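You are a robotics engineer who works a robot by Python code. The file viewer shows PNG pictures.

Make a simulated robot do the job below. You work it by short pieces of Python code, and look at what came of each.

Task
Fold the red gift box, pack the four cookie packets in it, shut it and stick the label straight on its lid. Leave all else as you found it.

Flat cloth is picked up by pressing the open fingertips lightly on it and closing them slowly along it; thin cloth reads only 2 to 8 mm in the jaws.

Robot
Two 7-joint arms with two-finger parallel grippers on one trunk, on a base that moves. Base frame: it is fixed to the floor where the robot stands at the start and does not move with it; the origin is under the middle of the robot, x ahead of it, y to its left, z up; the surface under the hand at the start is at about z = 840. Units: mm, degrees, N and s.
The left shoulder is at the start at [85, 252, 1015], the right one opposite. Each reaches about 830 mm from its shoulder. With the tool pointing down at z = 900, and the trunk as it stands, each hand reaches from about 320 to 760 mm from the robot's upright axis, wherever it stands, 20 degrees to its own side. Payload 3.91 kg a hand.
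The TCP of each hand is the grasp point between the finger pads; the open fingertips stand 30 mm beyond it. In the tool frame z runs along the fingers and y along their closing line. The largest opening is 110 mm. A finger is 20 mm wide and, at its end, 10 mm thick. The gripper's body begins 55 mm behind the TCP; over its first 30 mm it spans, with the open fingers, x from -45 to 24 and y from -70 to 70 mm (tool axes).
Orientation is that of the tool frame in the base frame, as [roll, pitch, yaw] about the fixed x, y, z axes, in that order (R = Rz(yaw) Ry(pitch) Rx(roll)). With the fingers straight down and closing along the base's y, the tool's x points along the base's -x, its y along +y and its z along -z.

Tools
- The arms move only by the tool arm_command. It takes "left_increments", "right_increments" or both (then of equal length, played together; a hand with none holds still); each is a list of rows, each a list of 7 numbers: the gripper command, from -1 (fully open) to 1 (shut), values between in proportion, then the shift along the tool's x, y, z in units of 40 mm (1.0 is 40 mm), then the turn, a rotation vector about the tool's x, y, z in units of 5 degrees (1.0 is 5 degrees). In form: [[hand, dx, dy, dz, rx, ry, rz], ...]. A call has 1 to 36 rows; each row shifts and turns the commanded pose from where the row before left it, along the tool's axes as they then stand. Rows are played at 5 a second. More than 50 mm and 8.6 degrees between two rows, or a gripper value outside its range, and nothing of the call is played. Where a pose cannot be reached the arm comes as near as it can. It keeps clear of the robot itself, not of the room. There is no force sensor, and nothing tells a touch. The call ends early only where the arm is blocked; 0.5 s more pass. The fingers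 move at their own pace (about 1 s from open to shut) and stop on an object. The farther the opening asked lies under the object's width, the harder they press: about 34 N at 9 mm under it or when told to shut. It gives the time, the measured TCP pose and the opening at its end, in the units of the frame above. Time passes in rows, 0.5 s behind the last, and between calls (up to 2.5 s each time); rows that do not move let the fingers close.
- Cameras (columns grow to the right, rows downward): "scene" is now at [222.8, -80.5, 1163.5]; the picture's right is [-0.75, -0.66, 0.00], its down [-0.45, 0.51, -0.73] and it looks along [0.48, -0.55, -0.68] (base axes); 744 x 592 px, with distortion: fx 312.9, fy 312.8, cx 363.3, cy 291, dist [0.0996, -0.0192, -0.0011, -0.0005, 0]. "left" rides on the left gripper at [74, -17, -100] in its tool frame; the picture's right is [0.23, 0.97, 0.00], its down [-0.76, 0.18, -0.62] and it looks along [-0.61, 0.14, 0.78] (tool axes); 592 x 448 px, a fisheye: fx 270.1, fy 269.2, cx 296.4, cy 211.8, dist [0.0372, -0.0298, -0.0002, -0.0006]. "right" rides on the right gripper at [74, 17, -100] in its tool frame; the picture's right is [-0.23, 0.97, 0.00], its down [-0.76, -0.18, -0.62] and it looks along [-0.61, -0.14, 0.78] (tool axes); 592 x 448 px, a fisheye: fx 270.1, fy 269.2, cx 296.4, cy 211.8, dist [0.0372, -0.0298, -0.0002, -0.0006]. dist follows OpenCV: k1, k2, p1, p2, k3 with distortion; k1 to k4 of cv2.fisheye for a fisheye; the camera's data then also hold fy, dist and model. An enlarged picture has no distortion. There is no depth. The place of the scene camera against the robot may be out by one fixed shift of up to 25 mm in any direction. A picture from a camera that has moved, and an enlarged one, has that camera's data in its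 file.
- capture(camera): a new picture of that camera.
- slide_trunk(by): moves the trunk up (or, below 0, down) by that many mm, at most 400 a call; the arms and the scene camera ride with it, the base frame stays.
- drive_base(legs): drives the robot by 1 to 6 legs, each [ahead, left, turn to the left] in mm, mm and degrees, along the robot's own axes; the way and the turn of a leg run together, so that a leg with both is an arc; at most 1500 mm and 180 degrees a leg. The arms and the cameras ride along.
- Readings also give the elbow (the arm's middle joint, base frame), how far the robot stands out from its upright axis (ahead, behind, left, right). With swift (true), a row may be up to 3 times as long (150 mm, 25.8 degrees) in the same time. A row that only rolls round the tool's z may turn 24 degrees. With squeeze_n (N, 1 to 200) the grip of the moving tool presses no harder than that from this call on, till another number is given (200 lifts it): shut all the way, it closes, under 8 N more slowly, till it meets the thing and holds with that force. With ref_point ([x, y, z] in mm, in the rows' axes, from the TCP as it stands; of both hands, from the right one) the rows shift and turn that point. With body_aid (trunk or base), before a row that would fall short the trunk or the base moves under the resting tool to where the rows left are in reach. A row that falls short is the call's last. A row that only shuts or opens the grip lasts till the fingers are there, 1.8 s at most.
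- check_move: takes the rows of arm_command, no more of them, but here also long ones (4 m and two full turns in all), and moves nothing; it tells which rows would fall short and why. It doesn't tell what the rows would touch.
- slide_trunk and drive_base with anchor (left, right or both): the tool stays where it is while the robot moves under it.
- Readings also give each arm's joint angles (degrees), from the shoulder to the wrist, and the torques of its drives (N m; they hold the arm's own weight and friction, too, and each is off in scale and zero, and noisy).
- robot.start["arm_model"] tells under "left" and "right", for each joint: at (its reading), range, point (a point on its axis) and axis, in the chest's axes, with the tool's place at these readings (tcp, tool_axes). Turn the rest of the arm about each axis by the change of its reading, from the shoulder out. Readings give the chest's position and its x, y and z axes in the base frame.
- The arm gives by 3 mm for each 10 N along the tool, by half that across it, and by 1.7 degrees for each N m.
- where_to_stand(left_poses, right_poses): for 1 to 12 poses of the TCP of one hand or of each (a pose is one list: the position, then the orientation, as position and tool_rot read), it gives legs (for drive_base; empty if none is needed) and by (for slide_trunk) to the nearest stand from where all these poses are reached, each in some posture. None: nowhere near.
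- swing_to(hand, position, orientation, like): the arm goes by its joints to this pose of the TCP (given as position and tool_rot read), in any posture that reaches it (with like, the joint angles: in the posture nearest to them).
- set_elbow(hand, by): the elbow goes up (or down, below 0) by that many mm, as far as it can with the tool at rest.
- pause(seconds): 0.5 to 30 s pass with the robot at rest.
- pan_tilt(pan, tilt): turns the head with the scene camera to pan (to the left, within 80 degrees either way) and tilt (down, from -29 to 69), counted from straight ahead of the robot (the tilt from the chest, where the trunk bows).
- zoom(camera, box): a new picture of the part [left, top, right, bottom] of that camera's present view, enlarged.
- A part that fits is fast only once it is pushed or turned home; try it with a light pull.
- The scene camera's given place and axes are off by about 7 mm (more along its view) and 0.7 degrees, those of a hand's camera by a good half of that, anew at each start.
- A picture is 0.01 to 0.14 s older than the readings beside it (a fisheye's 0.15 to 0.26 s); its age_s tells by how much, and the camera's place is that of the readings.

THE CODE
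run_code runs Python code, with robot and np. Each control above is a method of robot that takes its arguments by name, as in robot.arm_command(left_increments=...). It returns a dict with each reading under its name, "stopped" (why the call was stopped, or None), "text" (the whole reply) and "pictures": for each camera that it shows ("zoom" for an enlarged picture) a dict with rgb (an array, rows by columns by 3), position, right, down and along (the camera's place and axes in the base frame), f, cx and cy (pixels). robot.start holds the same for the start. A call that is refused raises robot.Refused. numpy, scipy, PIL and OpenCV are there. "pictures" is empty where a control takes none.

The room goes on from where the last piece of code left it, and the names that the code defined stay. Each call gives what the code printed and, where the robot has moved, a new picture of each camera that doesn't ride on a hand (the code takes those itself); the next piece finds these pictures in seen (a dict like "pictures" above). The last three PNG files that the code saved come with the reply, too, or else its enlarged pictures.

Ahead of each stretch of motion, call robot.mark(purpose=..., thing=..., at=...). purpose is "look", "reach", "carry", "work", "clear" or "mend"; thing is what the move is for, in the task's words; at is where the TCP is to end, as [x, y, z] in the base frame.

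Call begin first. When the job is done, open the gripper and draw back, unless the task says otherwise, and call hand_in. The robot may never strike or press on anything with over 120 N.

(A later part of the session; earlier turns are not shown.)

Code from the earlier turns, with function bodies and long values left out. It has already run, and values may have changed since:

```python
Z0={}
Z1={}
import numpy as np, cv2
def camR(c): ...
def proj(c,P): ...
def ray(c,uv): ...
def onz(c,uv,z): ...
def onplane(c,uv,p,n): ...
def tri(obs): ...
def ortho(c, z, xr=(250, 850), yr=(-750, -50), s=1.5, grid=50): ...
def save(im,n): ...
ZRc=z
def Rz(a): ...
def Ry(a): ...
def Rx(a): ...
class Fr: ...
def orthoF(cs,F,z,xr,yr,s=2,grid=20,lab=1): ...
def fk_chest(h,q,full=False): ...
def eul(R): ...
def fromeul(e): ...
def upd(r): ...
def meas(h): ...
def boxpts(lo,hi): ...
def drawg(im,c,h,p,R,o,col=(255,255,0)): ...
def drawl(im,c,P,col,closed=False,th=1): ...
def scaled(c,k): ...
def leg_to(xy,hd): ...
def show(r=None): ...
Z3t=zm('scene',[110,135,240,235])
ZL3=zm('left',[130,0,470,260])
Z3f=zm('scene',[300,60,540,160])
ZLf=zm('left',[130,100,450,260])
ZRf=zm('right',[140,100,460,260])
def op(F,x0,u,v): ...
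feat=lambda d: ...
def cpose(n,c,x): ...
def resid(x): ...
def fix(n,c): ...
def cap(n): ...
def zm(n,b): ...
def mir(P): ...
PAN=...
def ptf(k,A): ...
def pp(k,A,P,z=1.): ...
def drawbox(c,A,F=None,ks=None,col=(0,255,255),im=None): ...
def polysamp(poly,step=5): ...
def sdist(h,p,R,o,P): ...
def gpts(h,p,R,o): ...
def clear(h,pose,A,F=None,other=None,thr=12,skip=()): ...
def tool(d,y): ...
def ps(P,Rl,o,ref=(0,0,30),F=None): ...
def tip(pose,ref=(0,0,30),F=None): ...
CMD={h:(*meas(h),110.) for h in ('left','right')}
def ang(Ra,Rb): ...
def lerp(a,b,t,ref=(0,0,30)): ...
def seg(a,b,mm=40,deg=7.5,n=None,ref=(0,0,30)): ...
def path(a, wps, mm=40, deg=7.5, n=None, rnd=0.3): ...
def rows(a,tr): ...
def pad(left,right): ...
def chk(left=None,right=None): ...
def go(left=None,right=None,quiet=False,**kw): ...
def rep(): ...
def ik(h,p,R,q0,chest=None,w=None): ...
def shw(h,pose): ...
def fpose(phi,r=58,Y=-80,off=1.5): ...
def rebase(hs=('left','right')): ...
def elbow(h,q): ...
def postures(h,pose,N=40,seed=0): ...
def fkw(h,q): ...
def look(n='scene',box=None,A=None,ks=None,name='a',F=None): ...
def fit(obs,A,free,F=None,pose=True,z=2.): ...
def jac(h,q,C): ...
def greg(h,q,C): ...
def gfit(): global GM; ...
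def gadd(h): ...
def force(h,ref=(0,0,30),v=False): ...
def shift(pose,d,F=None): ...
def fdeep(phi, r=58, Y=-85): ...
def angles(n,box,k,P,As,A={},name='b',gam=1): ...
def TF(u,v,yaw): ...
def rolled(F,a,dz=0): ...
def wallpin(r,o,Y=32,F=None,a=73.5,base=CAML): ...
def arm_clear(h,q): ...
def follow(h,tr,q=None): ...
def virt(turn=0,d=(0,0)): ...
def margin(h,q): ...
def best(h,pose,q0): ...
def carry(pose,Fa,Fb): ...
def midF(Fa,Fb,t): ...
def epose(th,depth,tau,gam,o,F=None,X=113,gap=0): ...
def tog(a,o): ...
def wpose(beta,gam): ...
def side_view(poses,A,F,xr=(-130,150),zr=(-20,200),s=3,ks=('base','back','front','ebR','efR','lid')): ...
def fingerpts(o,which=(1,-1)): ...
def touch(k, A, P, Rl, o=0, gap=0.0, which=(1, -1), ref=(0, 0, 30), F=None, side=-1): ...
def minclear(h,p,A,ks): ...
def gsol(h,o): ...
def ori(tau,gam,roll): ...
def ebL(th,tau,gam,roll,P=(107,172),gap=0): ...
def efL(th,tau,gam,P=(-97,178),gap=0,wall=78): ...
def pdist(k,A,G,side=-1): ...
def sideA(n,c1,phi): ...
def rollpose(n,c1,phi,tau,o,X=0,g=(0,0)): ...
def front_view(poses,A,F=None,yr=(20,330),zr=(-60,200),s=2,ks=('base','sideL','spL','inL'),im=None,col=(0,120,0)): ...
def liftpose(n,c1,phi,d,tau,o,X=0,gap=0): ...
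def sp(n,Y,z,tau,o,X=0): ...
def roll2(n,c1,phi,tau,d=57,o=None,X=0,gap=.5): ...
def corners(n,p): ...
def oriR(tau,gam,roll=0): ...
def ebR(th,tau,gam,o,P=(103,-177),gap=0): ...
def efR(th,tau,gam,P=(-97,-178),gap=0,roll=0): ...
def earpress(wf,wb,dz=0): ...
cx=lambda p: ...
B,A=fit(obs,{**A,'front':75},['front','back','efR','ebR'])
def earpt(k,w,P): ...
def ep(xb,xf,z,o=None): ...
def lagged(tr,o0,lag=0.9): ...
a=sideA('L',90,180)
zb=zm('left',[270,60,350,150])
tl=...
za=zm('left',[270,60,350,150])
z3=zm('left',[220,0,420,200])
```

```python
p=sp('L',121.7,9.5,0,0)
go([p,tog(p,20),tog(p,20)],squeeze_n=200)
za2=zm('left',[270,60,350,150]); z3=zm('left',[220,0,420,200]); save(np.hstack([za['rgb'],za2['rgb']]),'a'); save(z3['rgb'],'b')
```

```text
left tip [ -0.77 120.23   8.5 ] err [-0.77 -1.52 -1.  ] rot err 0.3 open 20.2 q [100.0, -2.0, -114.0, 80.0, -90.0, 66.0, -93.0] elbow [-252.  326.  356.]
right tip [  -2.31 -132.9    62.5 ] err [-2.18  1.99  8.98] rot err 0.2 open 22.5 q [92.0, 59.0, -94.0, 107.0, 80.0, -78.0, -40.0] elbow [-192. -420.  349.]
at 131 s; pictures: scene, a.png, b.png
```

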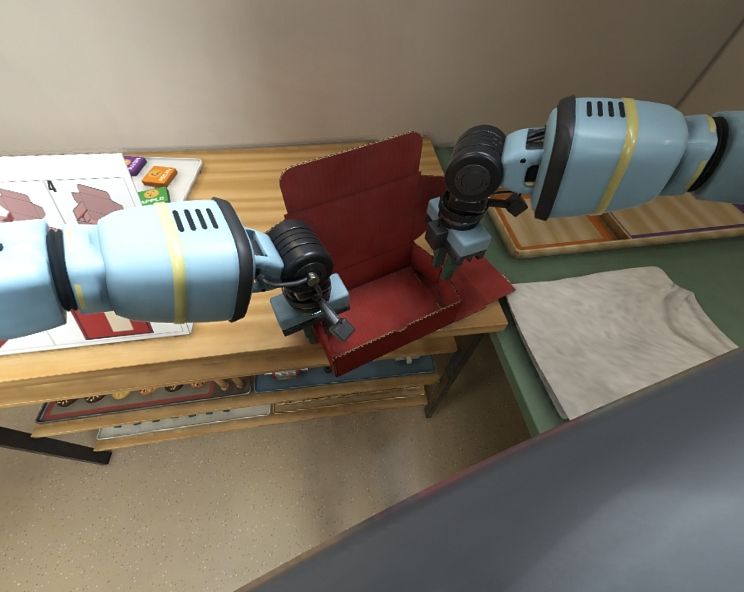

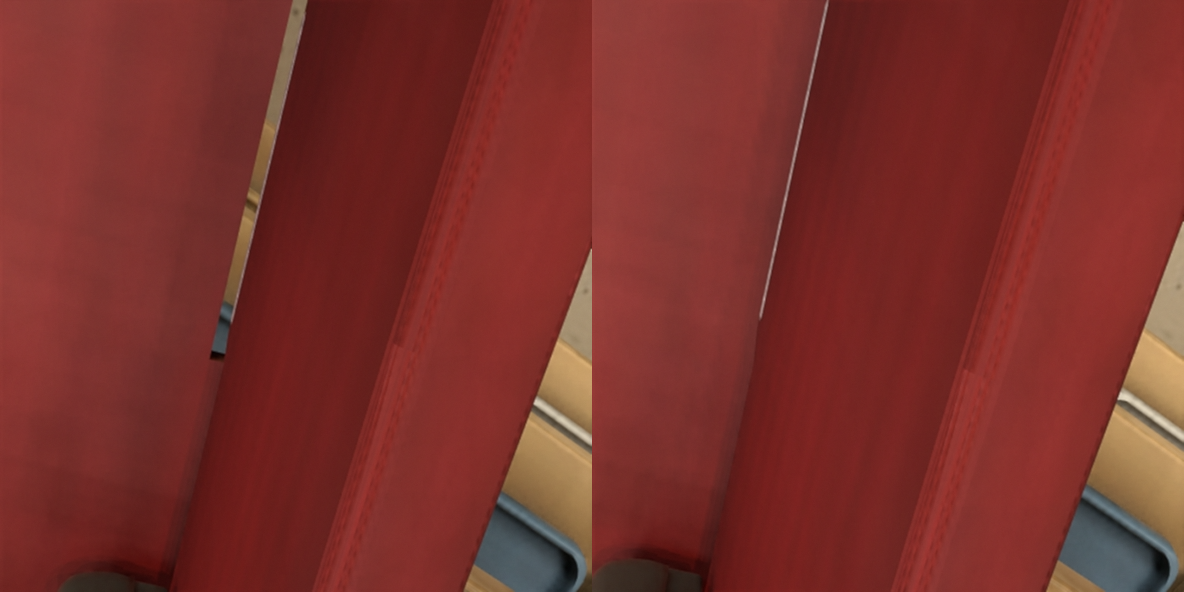

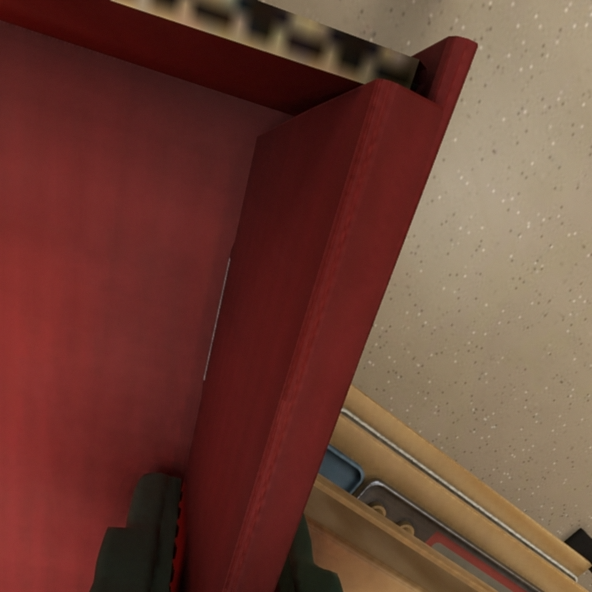

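```python
cS=cap('scene'); cL=cap('left'); cR=cap('right')
save(cS['rgb'],'s.png'); save(cL['rgb'],'l.png'); save(cR['rgb'],'r.png')
```

```text
at 131 s; pictures: s.png.png, l.png.png, r.png.png
```

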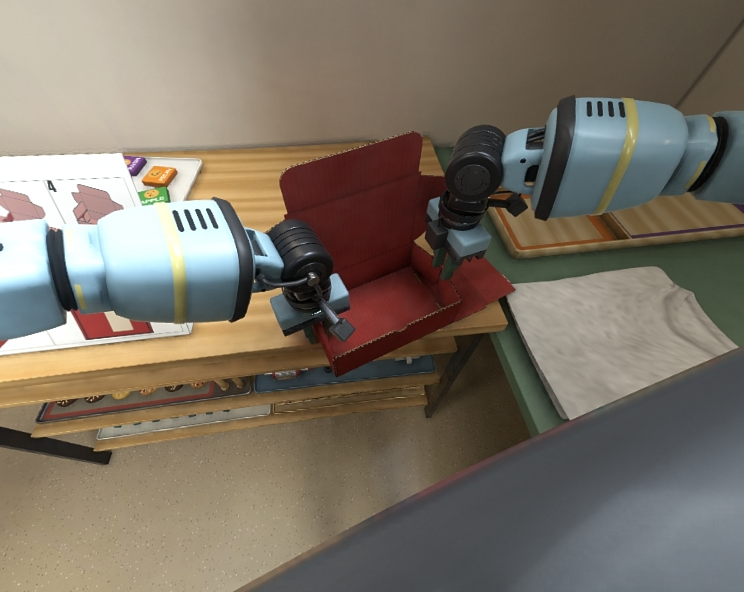

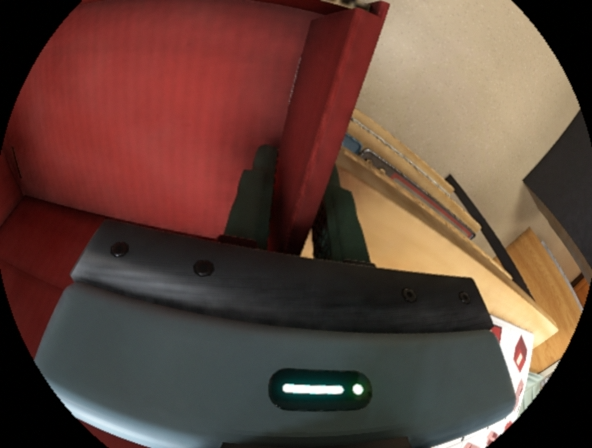

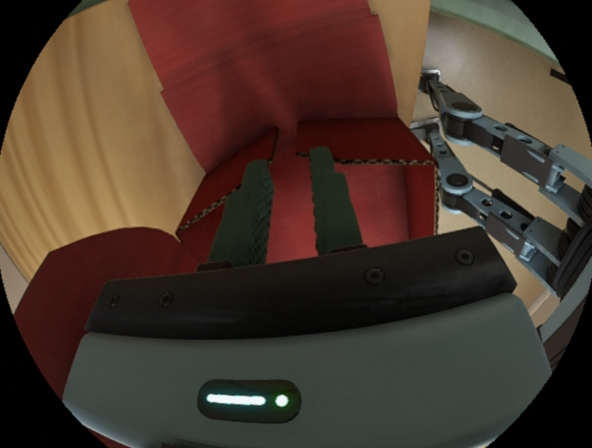

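```python
c=look('left',[230,0,400,170],name='a')
c=look('scene',[290,280,400,385],name='b')
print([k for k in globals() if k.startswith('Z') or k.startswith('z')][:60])
print(PAN.keys())
for k in ['sideL','spL','inL','base']: print(k,PAN[k])
rep()
```

```text
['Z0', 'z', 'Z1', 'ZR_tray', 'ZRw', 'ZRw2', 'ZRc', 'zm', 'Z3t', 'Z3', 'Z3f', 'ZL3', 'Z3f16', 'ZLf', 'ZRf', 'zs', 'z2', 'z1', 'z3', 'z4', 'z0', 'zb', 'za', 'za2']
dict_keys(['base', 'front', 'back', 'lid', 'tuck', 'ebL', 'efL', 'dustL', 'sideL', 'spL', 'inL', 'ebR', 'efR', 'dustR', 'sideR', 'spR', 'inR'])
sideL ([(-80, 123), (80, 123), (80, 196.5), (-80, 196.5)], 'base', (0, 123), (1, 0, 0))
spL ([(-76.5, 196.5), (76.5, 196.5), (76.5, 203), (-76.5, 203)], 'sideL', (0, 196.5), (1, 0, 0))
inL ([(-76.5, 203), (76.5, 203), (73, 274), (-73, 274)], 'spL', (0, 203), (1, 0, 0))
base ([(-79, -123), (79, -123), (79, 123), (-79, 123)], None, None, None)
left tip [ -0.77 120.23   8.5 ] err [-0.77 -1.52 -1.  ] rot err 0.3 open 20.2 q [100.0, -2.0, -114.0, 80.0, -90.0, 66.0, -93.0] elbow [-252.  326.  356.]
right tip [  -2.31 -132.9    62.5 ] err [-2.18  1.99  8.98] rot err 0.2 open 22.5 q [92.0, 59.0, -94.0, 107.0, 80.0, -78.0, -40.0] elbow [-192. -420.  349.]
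at 131 s; pictures: a.png, b.png
```

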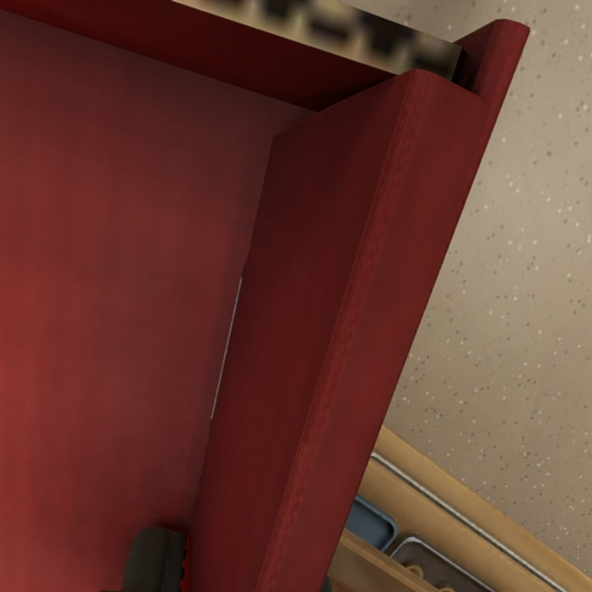

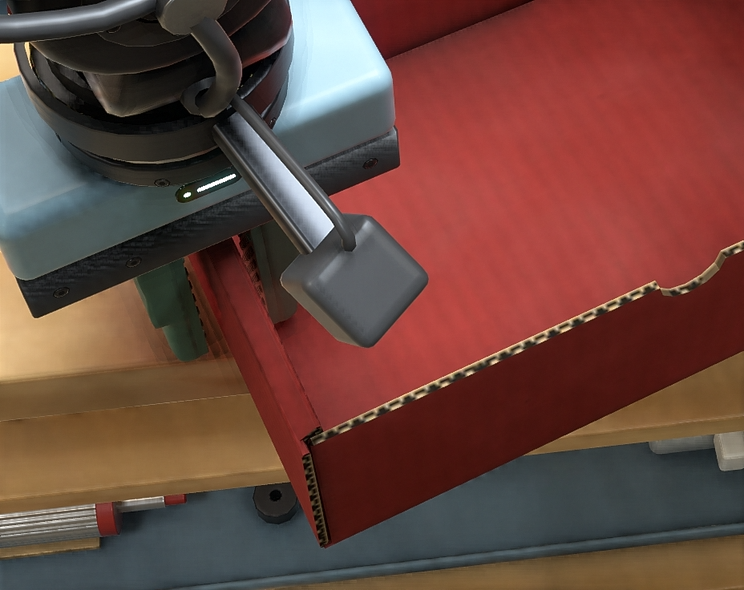

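```python
def sheet(ims,w=600,cols=3):
    ims=[cv2.resize(i,(w,int(w*i.shape[0]/i.shape[1]))) for i in ims]; h=max(i.shape[0] for i in ims)
    ims=[np.pad(i,((0,h-i.shape[0]),(0,0),(0,0))) for i in ims]
    while len(ims)%cols: ims.append(np.zeros_like(ims[0]))
    return np.vstack([np.hstack(ims[i:i+cols]) for i in range(0,len(ims),cols)])
save(sheet([Z1[i]['rgb'] for i in range(6)]),'a')
save(sheet([Z0[i]['rgb'] for i in range(4)],w=744,cols=2),'b')
save(sheet([x['rgb'] for x in (ZL3,ZLf,ZRf,Z3f,ZRc,Z3t)]),'c')
```

```text
at 131 s; pictures: a.png, b.png, c.png
```

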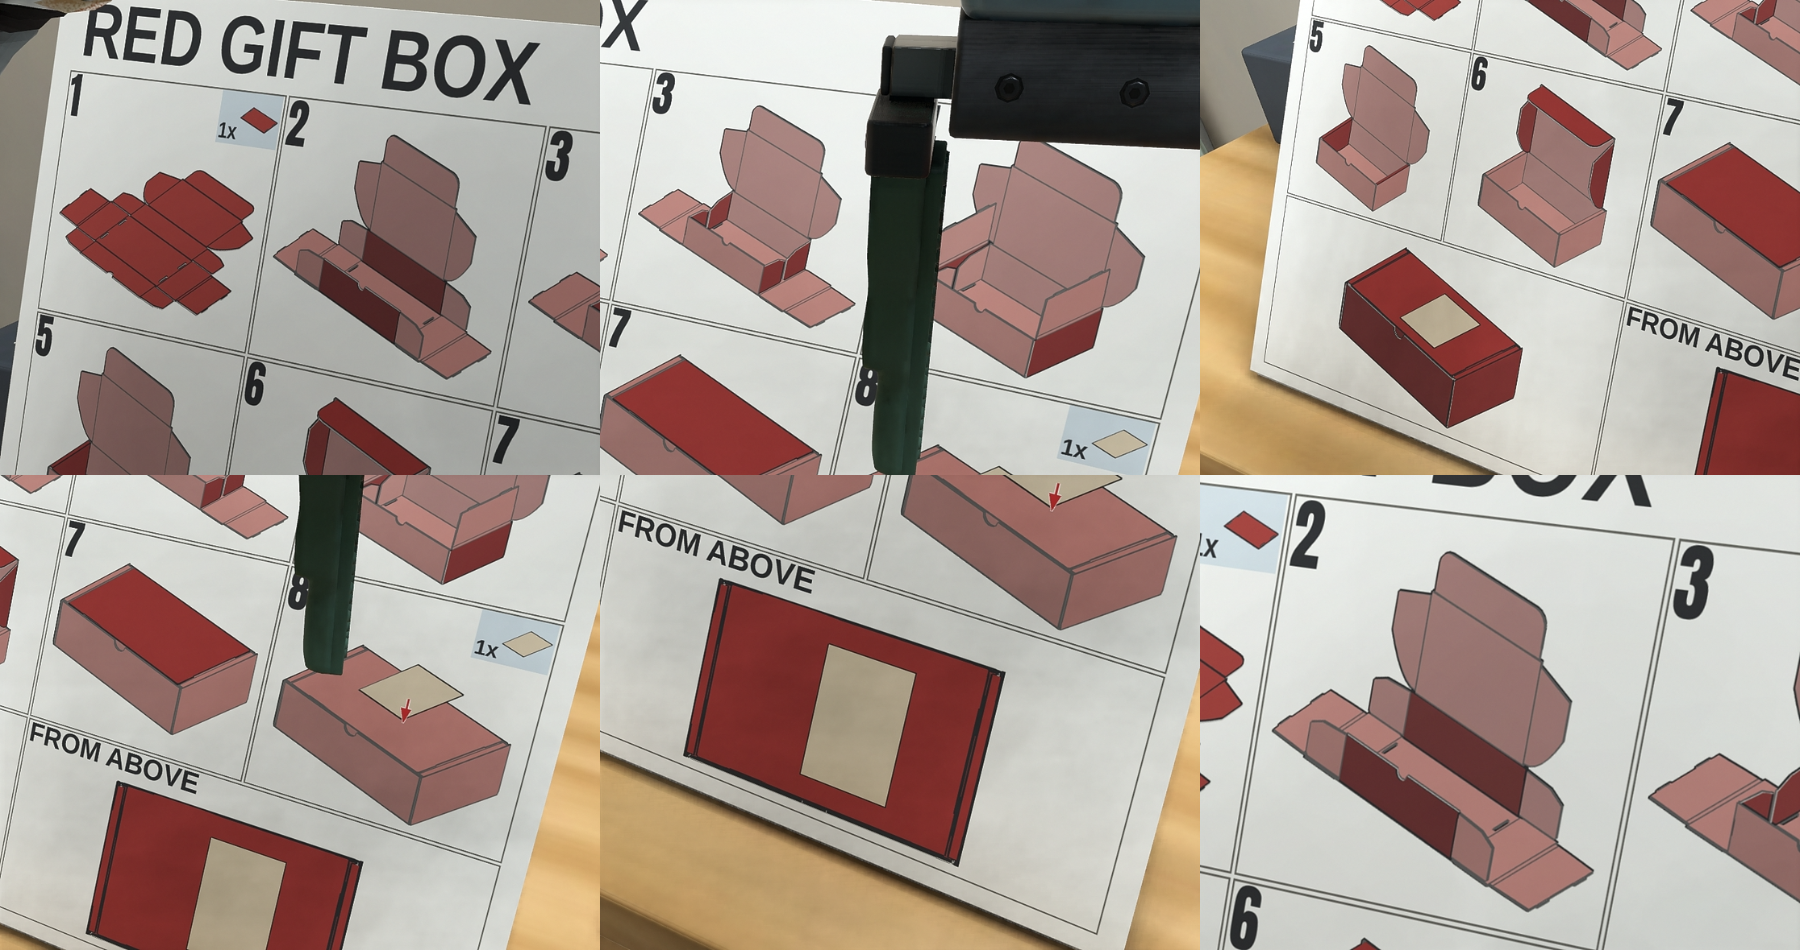

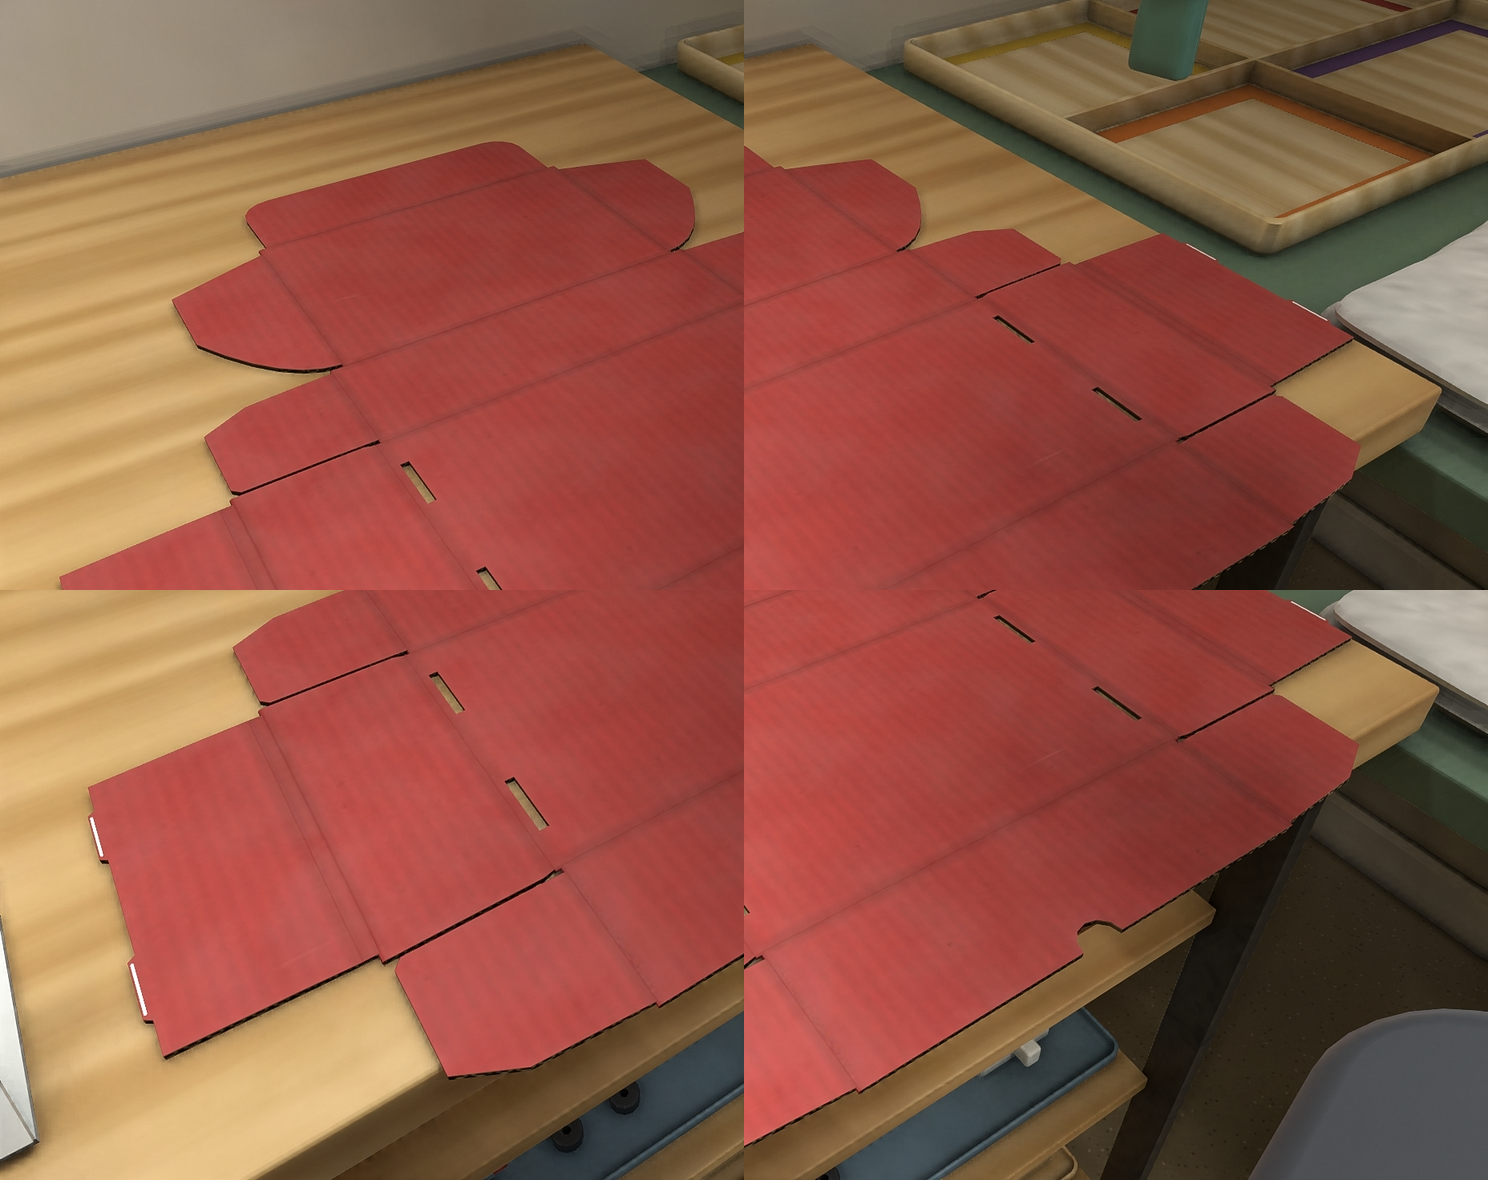

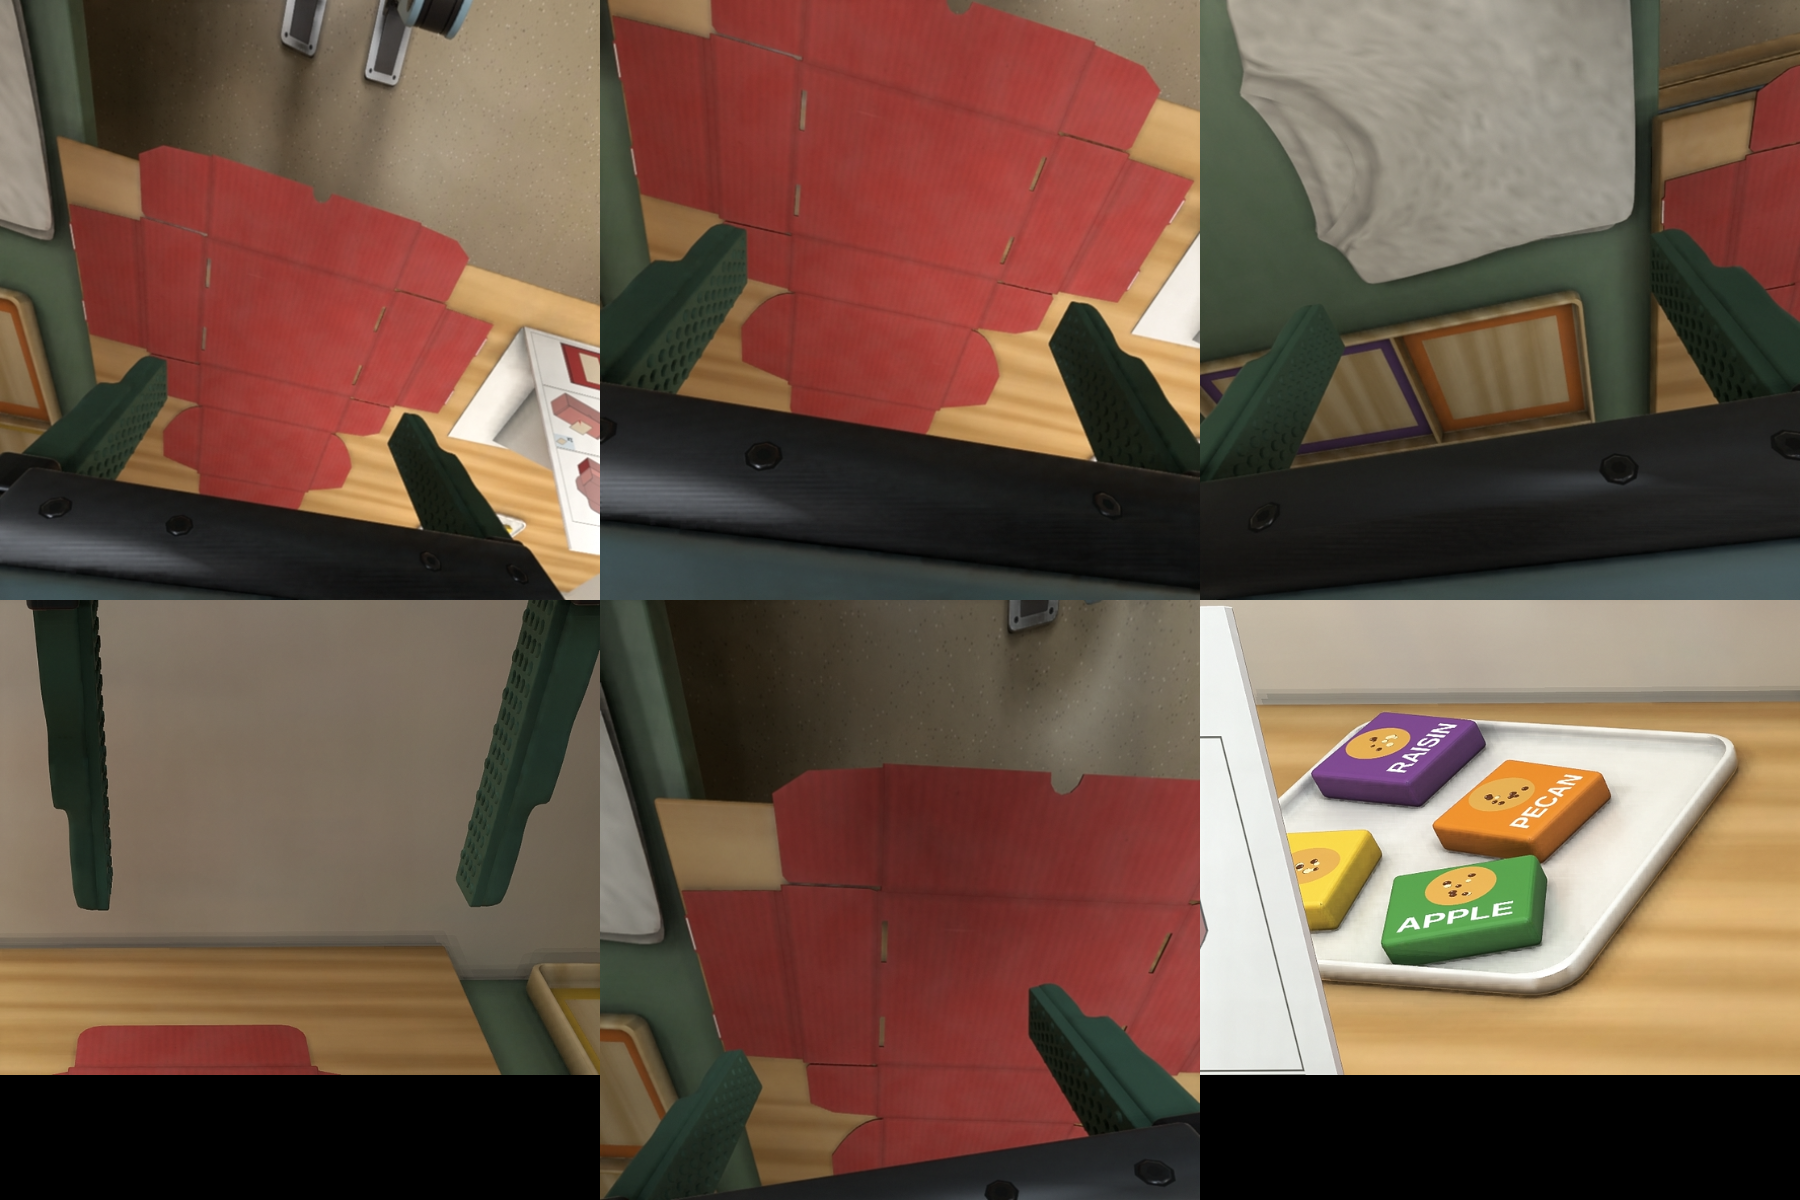

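```python
q1=zm('left',[255,50,335,130]); q2=zm('left',[320,0,400,60]); q3=zm('left',[235,120,365,250]); q4=zm('scene',[318,335,358,380]); q5=zm('scene',[298,305,348,350])
def br(c,g=0.6): return (255*(c['rgb']/255.)**g).astype(np.uint8)
save(br(q1),'a'); save(br(q3),'b'); save(br(q4),'c')
print(q1['rgb'].shape,q3['rgb'].shape,q4['rgb'].shape); print(B.l(q1['position']),B.l(q4['position']))
for k in PAN: print(k,PAN[k])
```

```text
(592, 592, 3) (592, 592, 3) (590, 744, 3)
[-71.12 103.88 139.49] [-274.92  160.84  531.28]
base ([(-79, -123), (79, -123), (79, 123), (-79, 123)], None, None, None)
front ([(-79, -120), (-152, -120), (-152, 120), (-79, 120)], 'base', (-79, 0), (0, 1, 0))
back ([(79, -120), (152, -120), (152, 120), (79, 120)], 'base', (79, 0), (0, -1, 0))
lid ([(152, -112), (306.5, -112), (306.5, 112), (152, 112)], 'back', (152, 0), (0, -1, 0))
tuck ([(306.5, -107), (356, -107), (368, -102), (373, -90), (373, 90), (368, 102), (356, 107), (306.5, 107)], 'lid', (306.5, 0), (0, -1, 0))
ebL ([(82, 120), (82, 191), (85, 194.5), (134, 194.5), (146.5, 169), (150, 120)], 'back', (0, 120), (1, 0, 0))
efL ([(-82, 120), (-82, 191), (-85, 194.5), (-134, 194.5), (-146.5, 169), (-150, 120)], 'front', (0, 120), (1, 0, 0))
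dustL ([(154, 112), (156, 122), (163, 135), (176, 149), (195, 162), (219, 175.5), (277, 175.5), (299, 112)], 'lid', (0, 112), (1, 0, 0))
sideL ([(-80, 123), (80, 123), (80, 196.5), (-80, 196.5)], 'base', (0, 123), (1, 0, 0))
spL ([(-76.5, 196.5), (76.5, 196.5), (76.5, 203), (-76.5, 203)], 'sideL', (0, 196.5), (1, 0, 0))
inL ([(-76.5, 203), (76.5, 203), (73, 274), (-73, 274)], 'spL', (0, 203), (1, 0, 0))
ebR ([(82, -120), (82, -191), (85, -194.5), (134, -194.5), (146.5, -169), (150, -120)], 'back', (0, -120), (-1, 0, 0))
efR ([(-82, -120), (-82, -191), (-85, -194.5), (-134, -194.5), (-146.5, -169), (-150, -120)], 'front', (0, -120), (-1, 0, 0))
dustR ([(154, -112), (156, -122), (163, -135), (176, -149), (195, -162), (219, -175.5), (277, -175.5), (299, -112)], 'lid', (0, -112), (-1, 0, 0))
sideR ([(-80, -123), (80, -123), (80, -196.5), (-80, -196.5)], 'base', (0, -123), (-1, 0, 0))
spR ([(-76.5, -196.5), (76.5, -196.5), (76.5, -203), (-76.5, -203)], 'sideR', (0, -196.5), (-1, 0, 0))
inR ([(-76.5, -203), (76.5, -203), (73, -274), (-73, -274)], 'spR', (0, -203), (-1, 0, 0))
at 131 s; pictures: a.png, b.png, c.png
```

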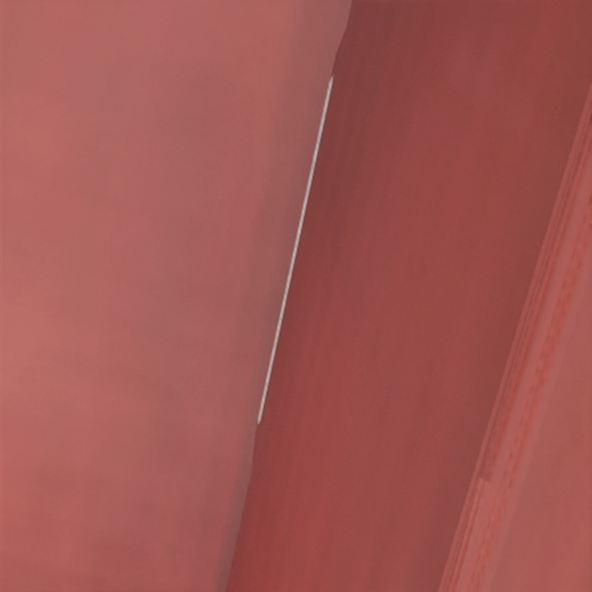

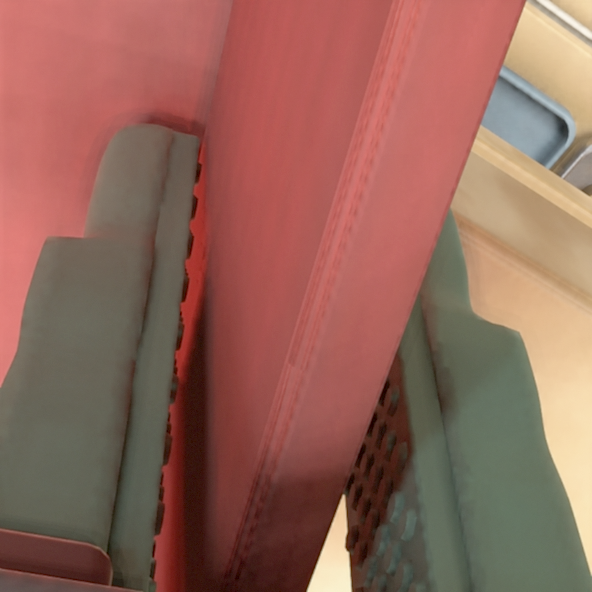

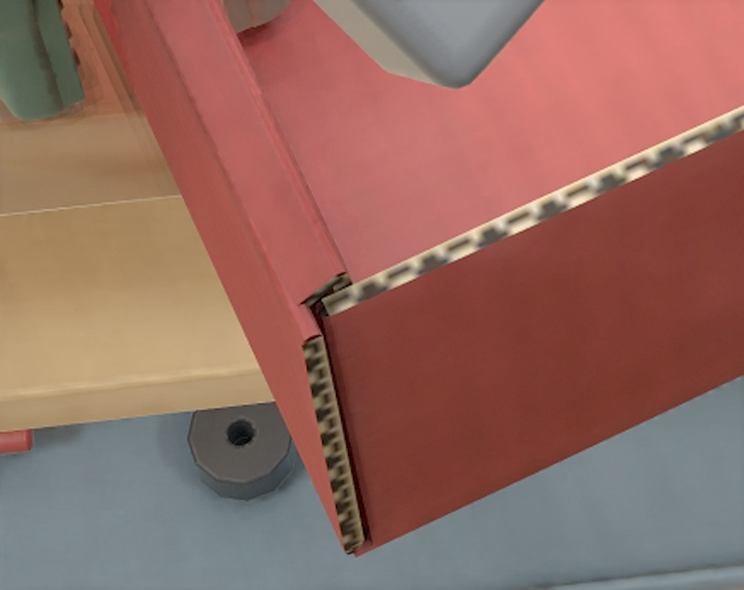

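```python
def onB(c,uv,z,F=None):
    F=F or B; return F.l(onz(c,uv,F.o[2]+z))
for z in (2,3.5,5):
    print(z,onB(q1,[331,77],z),onB(q1,[259,422],z))
print('finger inner pad tip', onB(q3,[200,138],8.5))
print('panel bottom', onB(q3,[233,0],5), onB(q3,[207,120],5), onB(q1,[352,0],5), onB(q1,[227,590],5))
save(br(q2),'a')
Aq={**A,'sideL':90,'spL':80,'inL':95,'efL':90,'ebL':90}
save(drawbox(c,Aq,B,['base','front','sideL','spL','inL']),'b')
c5=zm('left',[230,0,400,170]); save(drawbox(c5,Aq,B,['base','front','sideL','spL','inL']),'c')
```

```text
2 [[-56.44 110.35   2.  ]] [[-31.52 110.62   2.  ]]
3.5 [[-56.6  110.28   3.5 ]] [[-31.95 110.54   3.5 ]]
5 [[-56.76 110.21   5.  ]] [[-32.38 110.47   5.  ]]
finger inner pad tip [[ -8.92 110.29   8.5 ]]
panel bottom [[-24.87 110.76   5.  ]] [[ -9.79 110.82   5.  ]] [[-61.53 110.49   5.  ]] [[-18.12 110.88   5.  ]]
at 131 s; pictures: a.png, b.png, c.png
```

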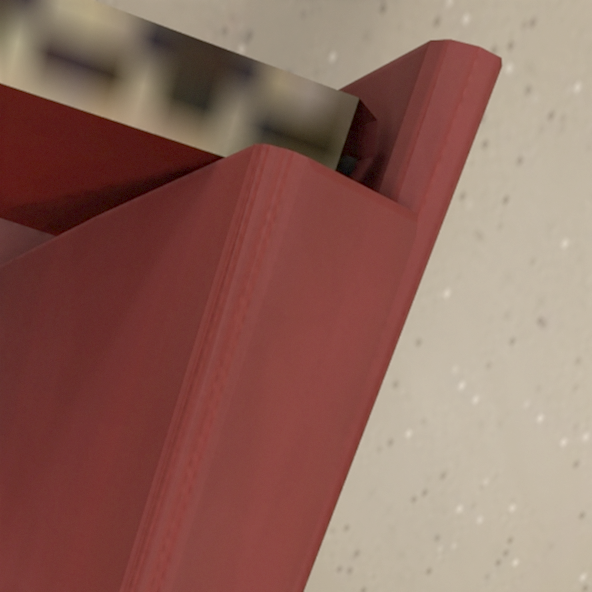

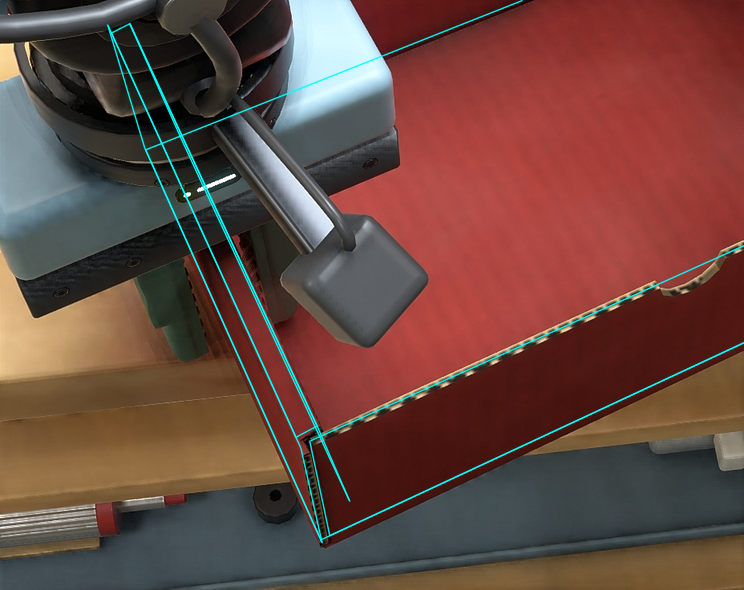

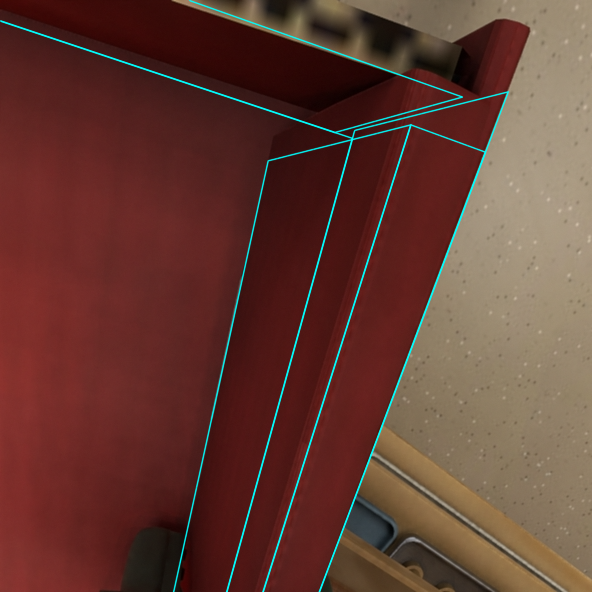

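```python
nm=['z1','z2','z3','z4','zb','za','za2','lz','c3','c4']
for k in nm: print(k,B.l(globals()[k]['position']),globals()[k]['f'],globals()[k]['rgb'].shape)
save(sheet([br(globals()[k],0.7) for k in nm[:6]]),'a')
save(sheet([br(globals()[k],0.7) for k in nm[6:]],cols=2),'b')
```

```text
z1 [-277.57  162.94  531.57] 651.5 (590, 744, 3)
z2 [-275.89  161.21  531.47] 4139.8 (590, 744, 3)
z3 [-71.12 103.88 139.49] 565.3 (592, 592, 3)
z4 [ -28.16 -205.5   189.93] 138.0 (592, 592, 3)
zb [-71.2  102.89 150.48] 1474.9 (592, 592, 3)
za [-71.24 102.39 141.18] 1474.9 (592, 592, 3)
za2 [-71.12 103.88 139.49] 1474.9 (592, 592, 3)
lz [ 46.66  62.93 133.69] 138.0 (592, 592, 3)
c3 [-75.8  157.05 196.41] 270.1 (448, 592, 3)
c4 [ -92.82 -100.65   97.11] 239.7 (592, 592, 3)
at 131 s; pictures: a.png, b.png
```

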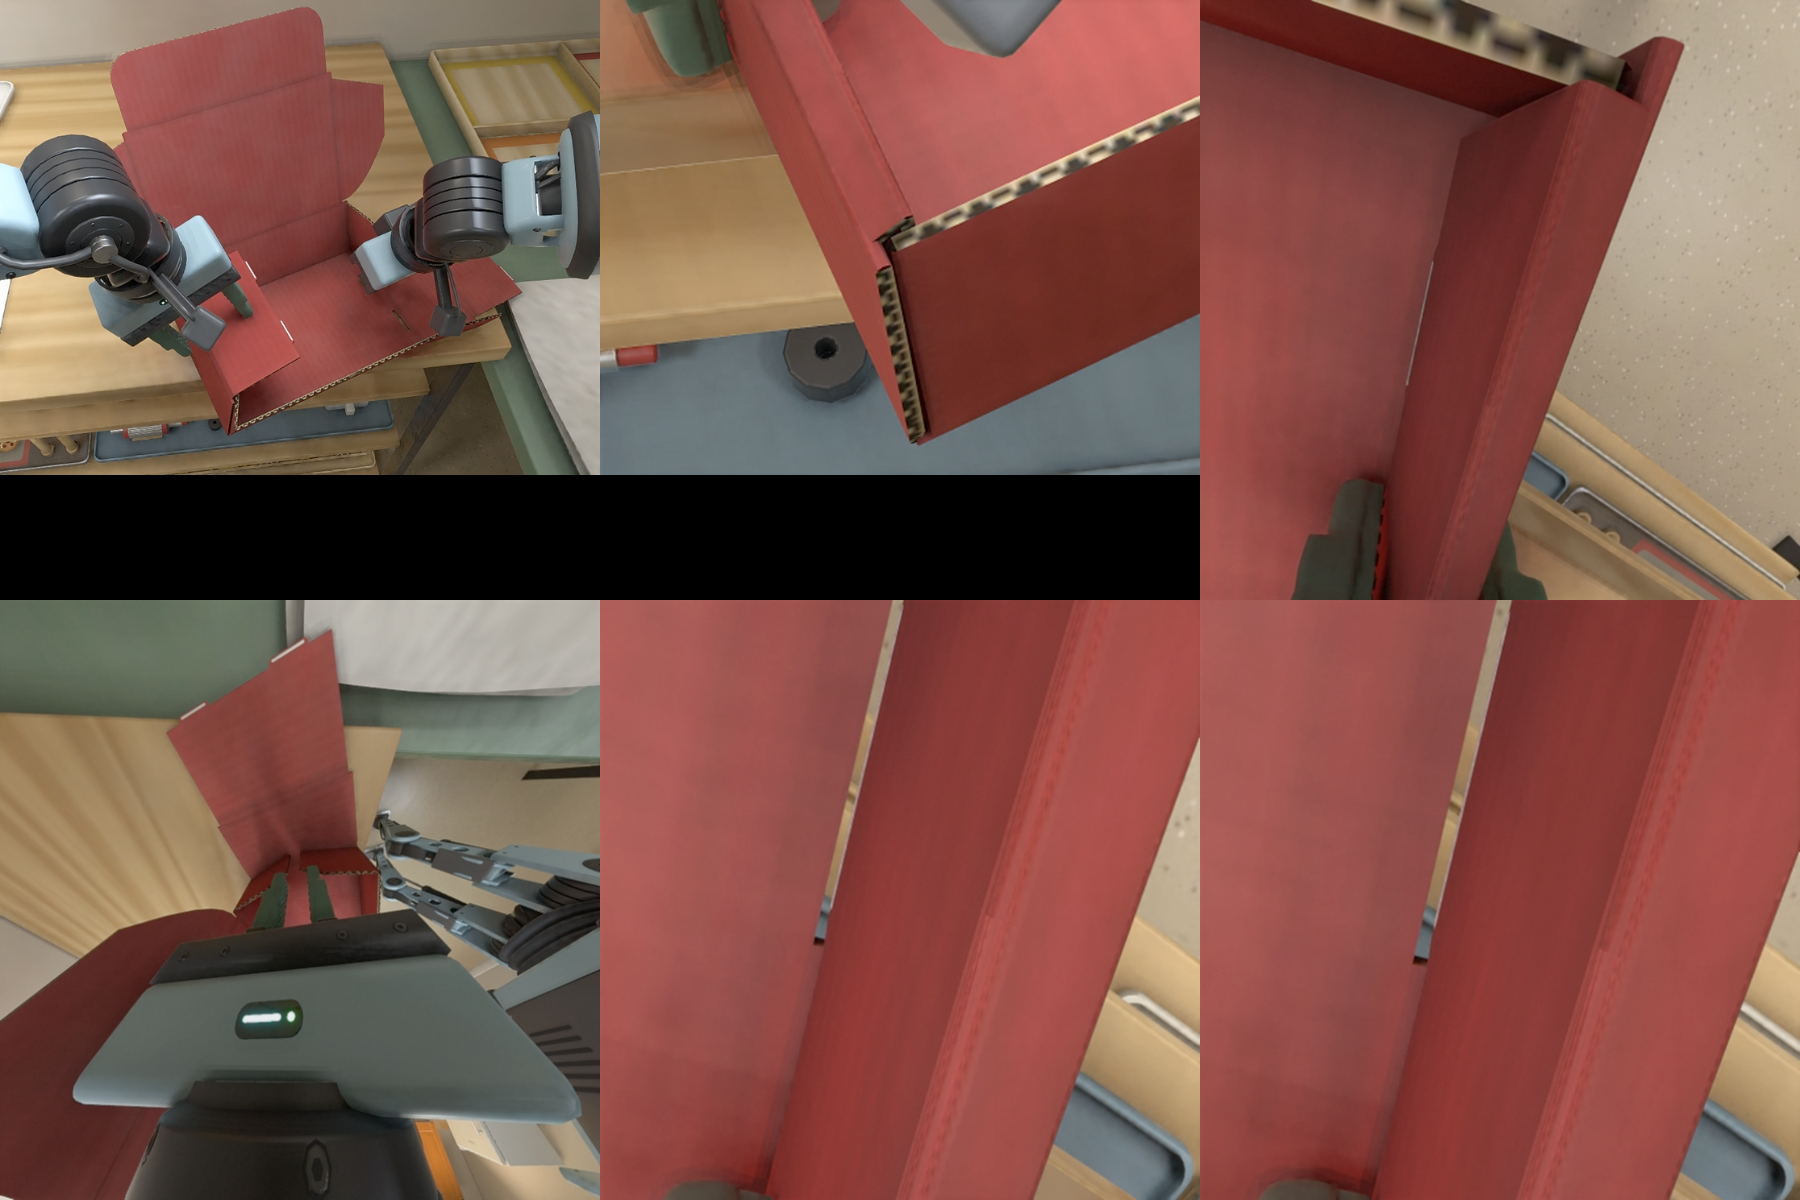

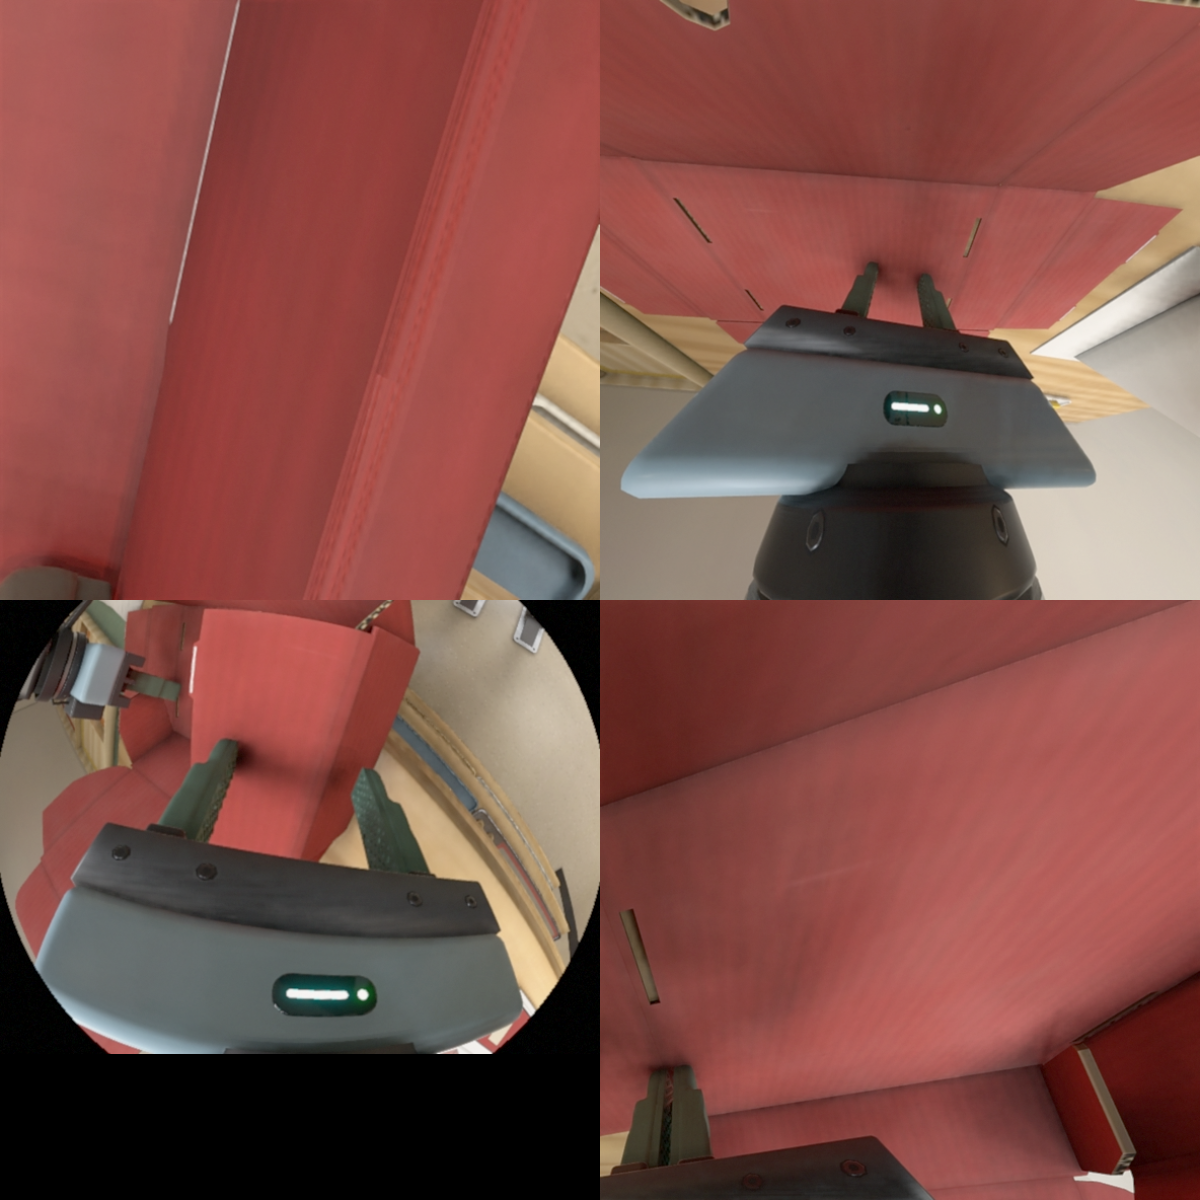

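```python
g1=zm('scene',[415,180,505,290]); g2=zm('scene',[260,260,365,360])
save(br(g1,.7),'a'); save(br(g2,.7),'b')
```

```text
at 131 s; pictures: a.png, b.png
```

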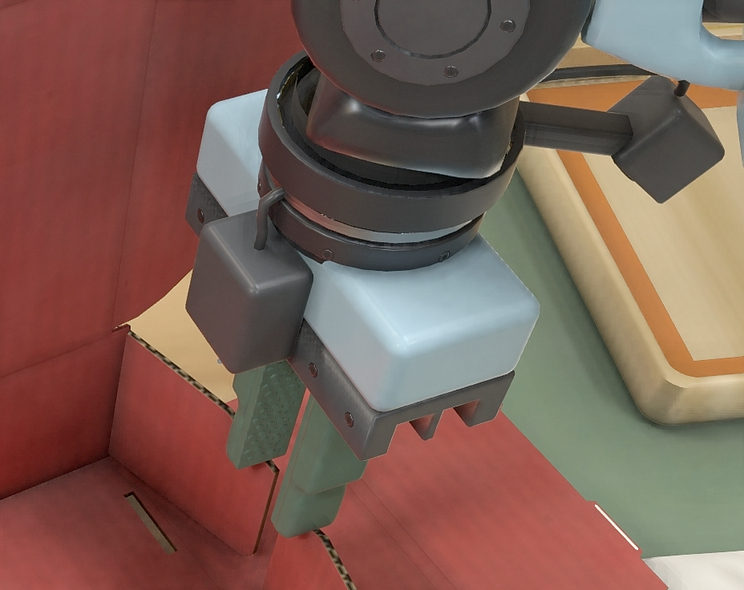

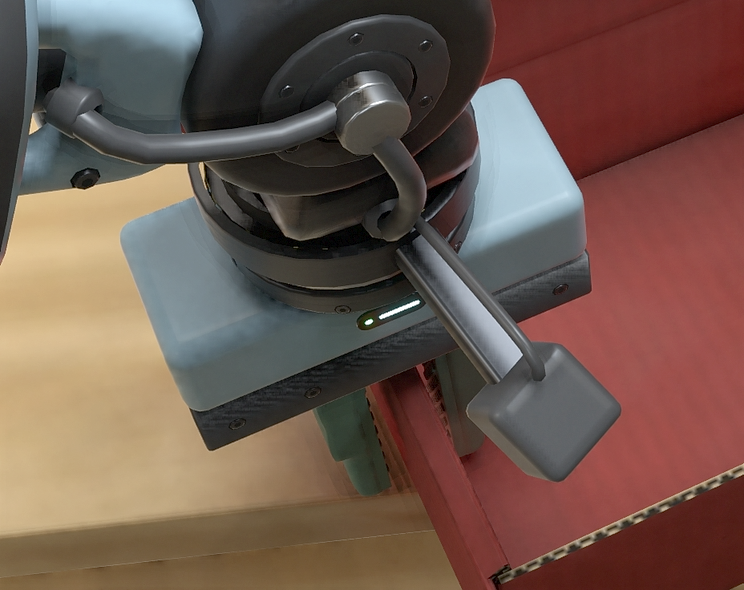

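```python
def orthoB(c,z,xr,yr,s):
    X=np.arange(xr[0],xr[1],1/s); Y=np.arange(yr[0],yr[1],1/s); g=np.meshgrid(Y,X); P=np.c_[g[1].ravel(),g[0].ravel(),np.full(g[0].size,z)]
    uv=proj(c,B.w(P)).astype(np.float32); return cv2.remap(c['rgb'],uv[:,0].reshape(g[0].shape),uv[:,1].reshape(g[0].shape),cv2.INTER_CUBIC)
ims=[]
for cc in (zb,za,za2):
    im=orthoB(cc,75.5,(-58,-34),(108,128),30); im=(255*(im/255.)**0.7).astype(np.uint8)
    for y in range(108,128): cv2.line(im,((y-108)*30,0),((y-108)*30,14 if y%5 else 30),(255,255,255),1)
    ims.append(im)
save(np.hstack(ims),'a')
ims=[]
for cc in (zb,za,za2):
    im=orthoB(cc,2.35,(-50,-20),(106,121),40); im=(255*(im/255.)**0.7).astype(np.uint8)
    for y in range(106,121): cv2.line(im,((y-106)*40,0),((y-106)*40,14 if y%5 else 30),(255,255,255),1)
    ims.append(im)
save(np.hstack(ims),'b')
```

```text
at 131 s; pictures: a.png, b.png
```

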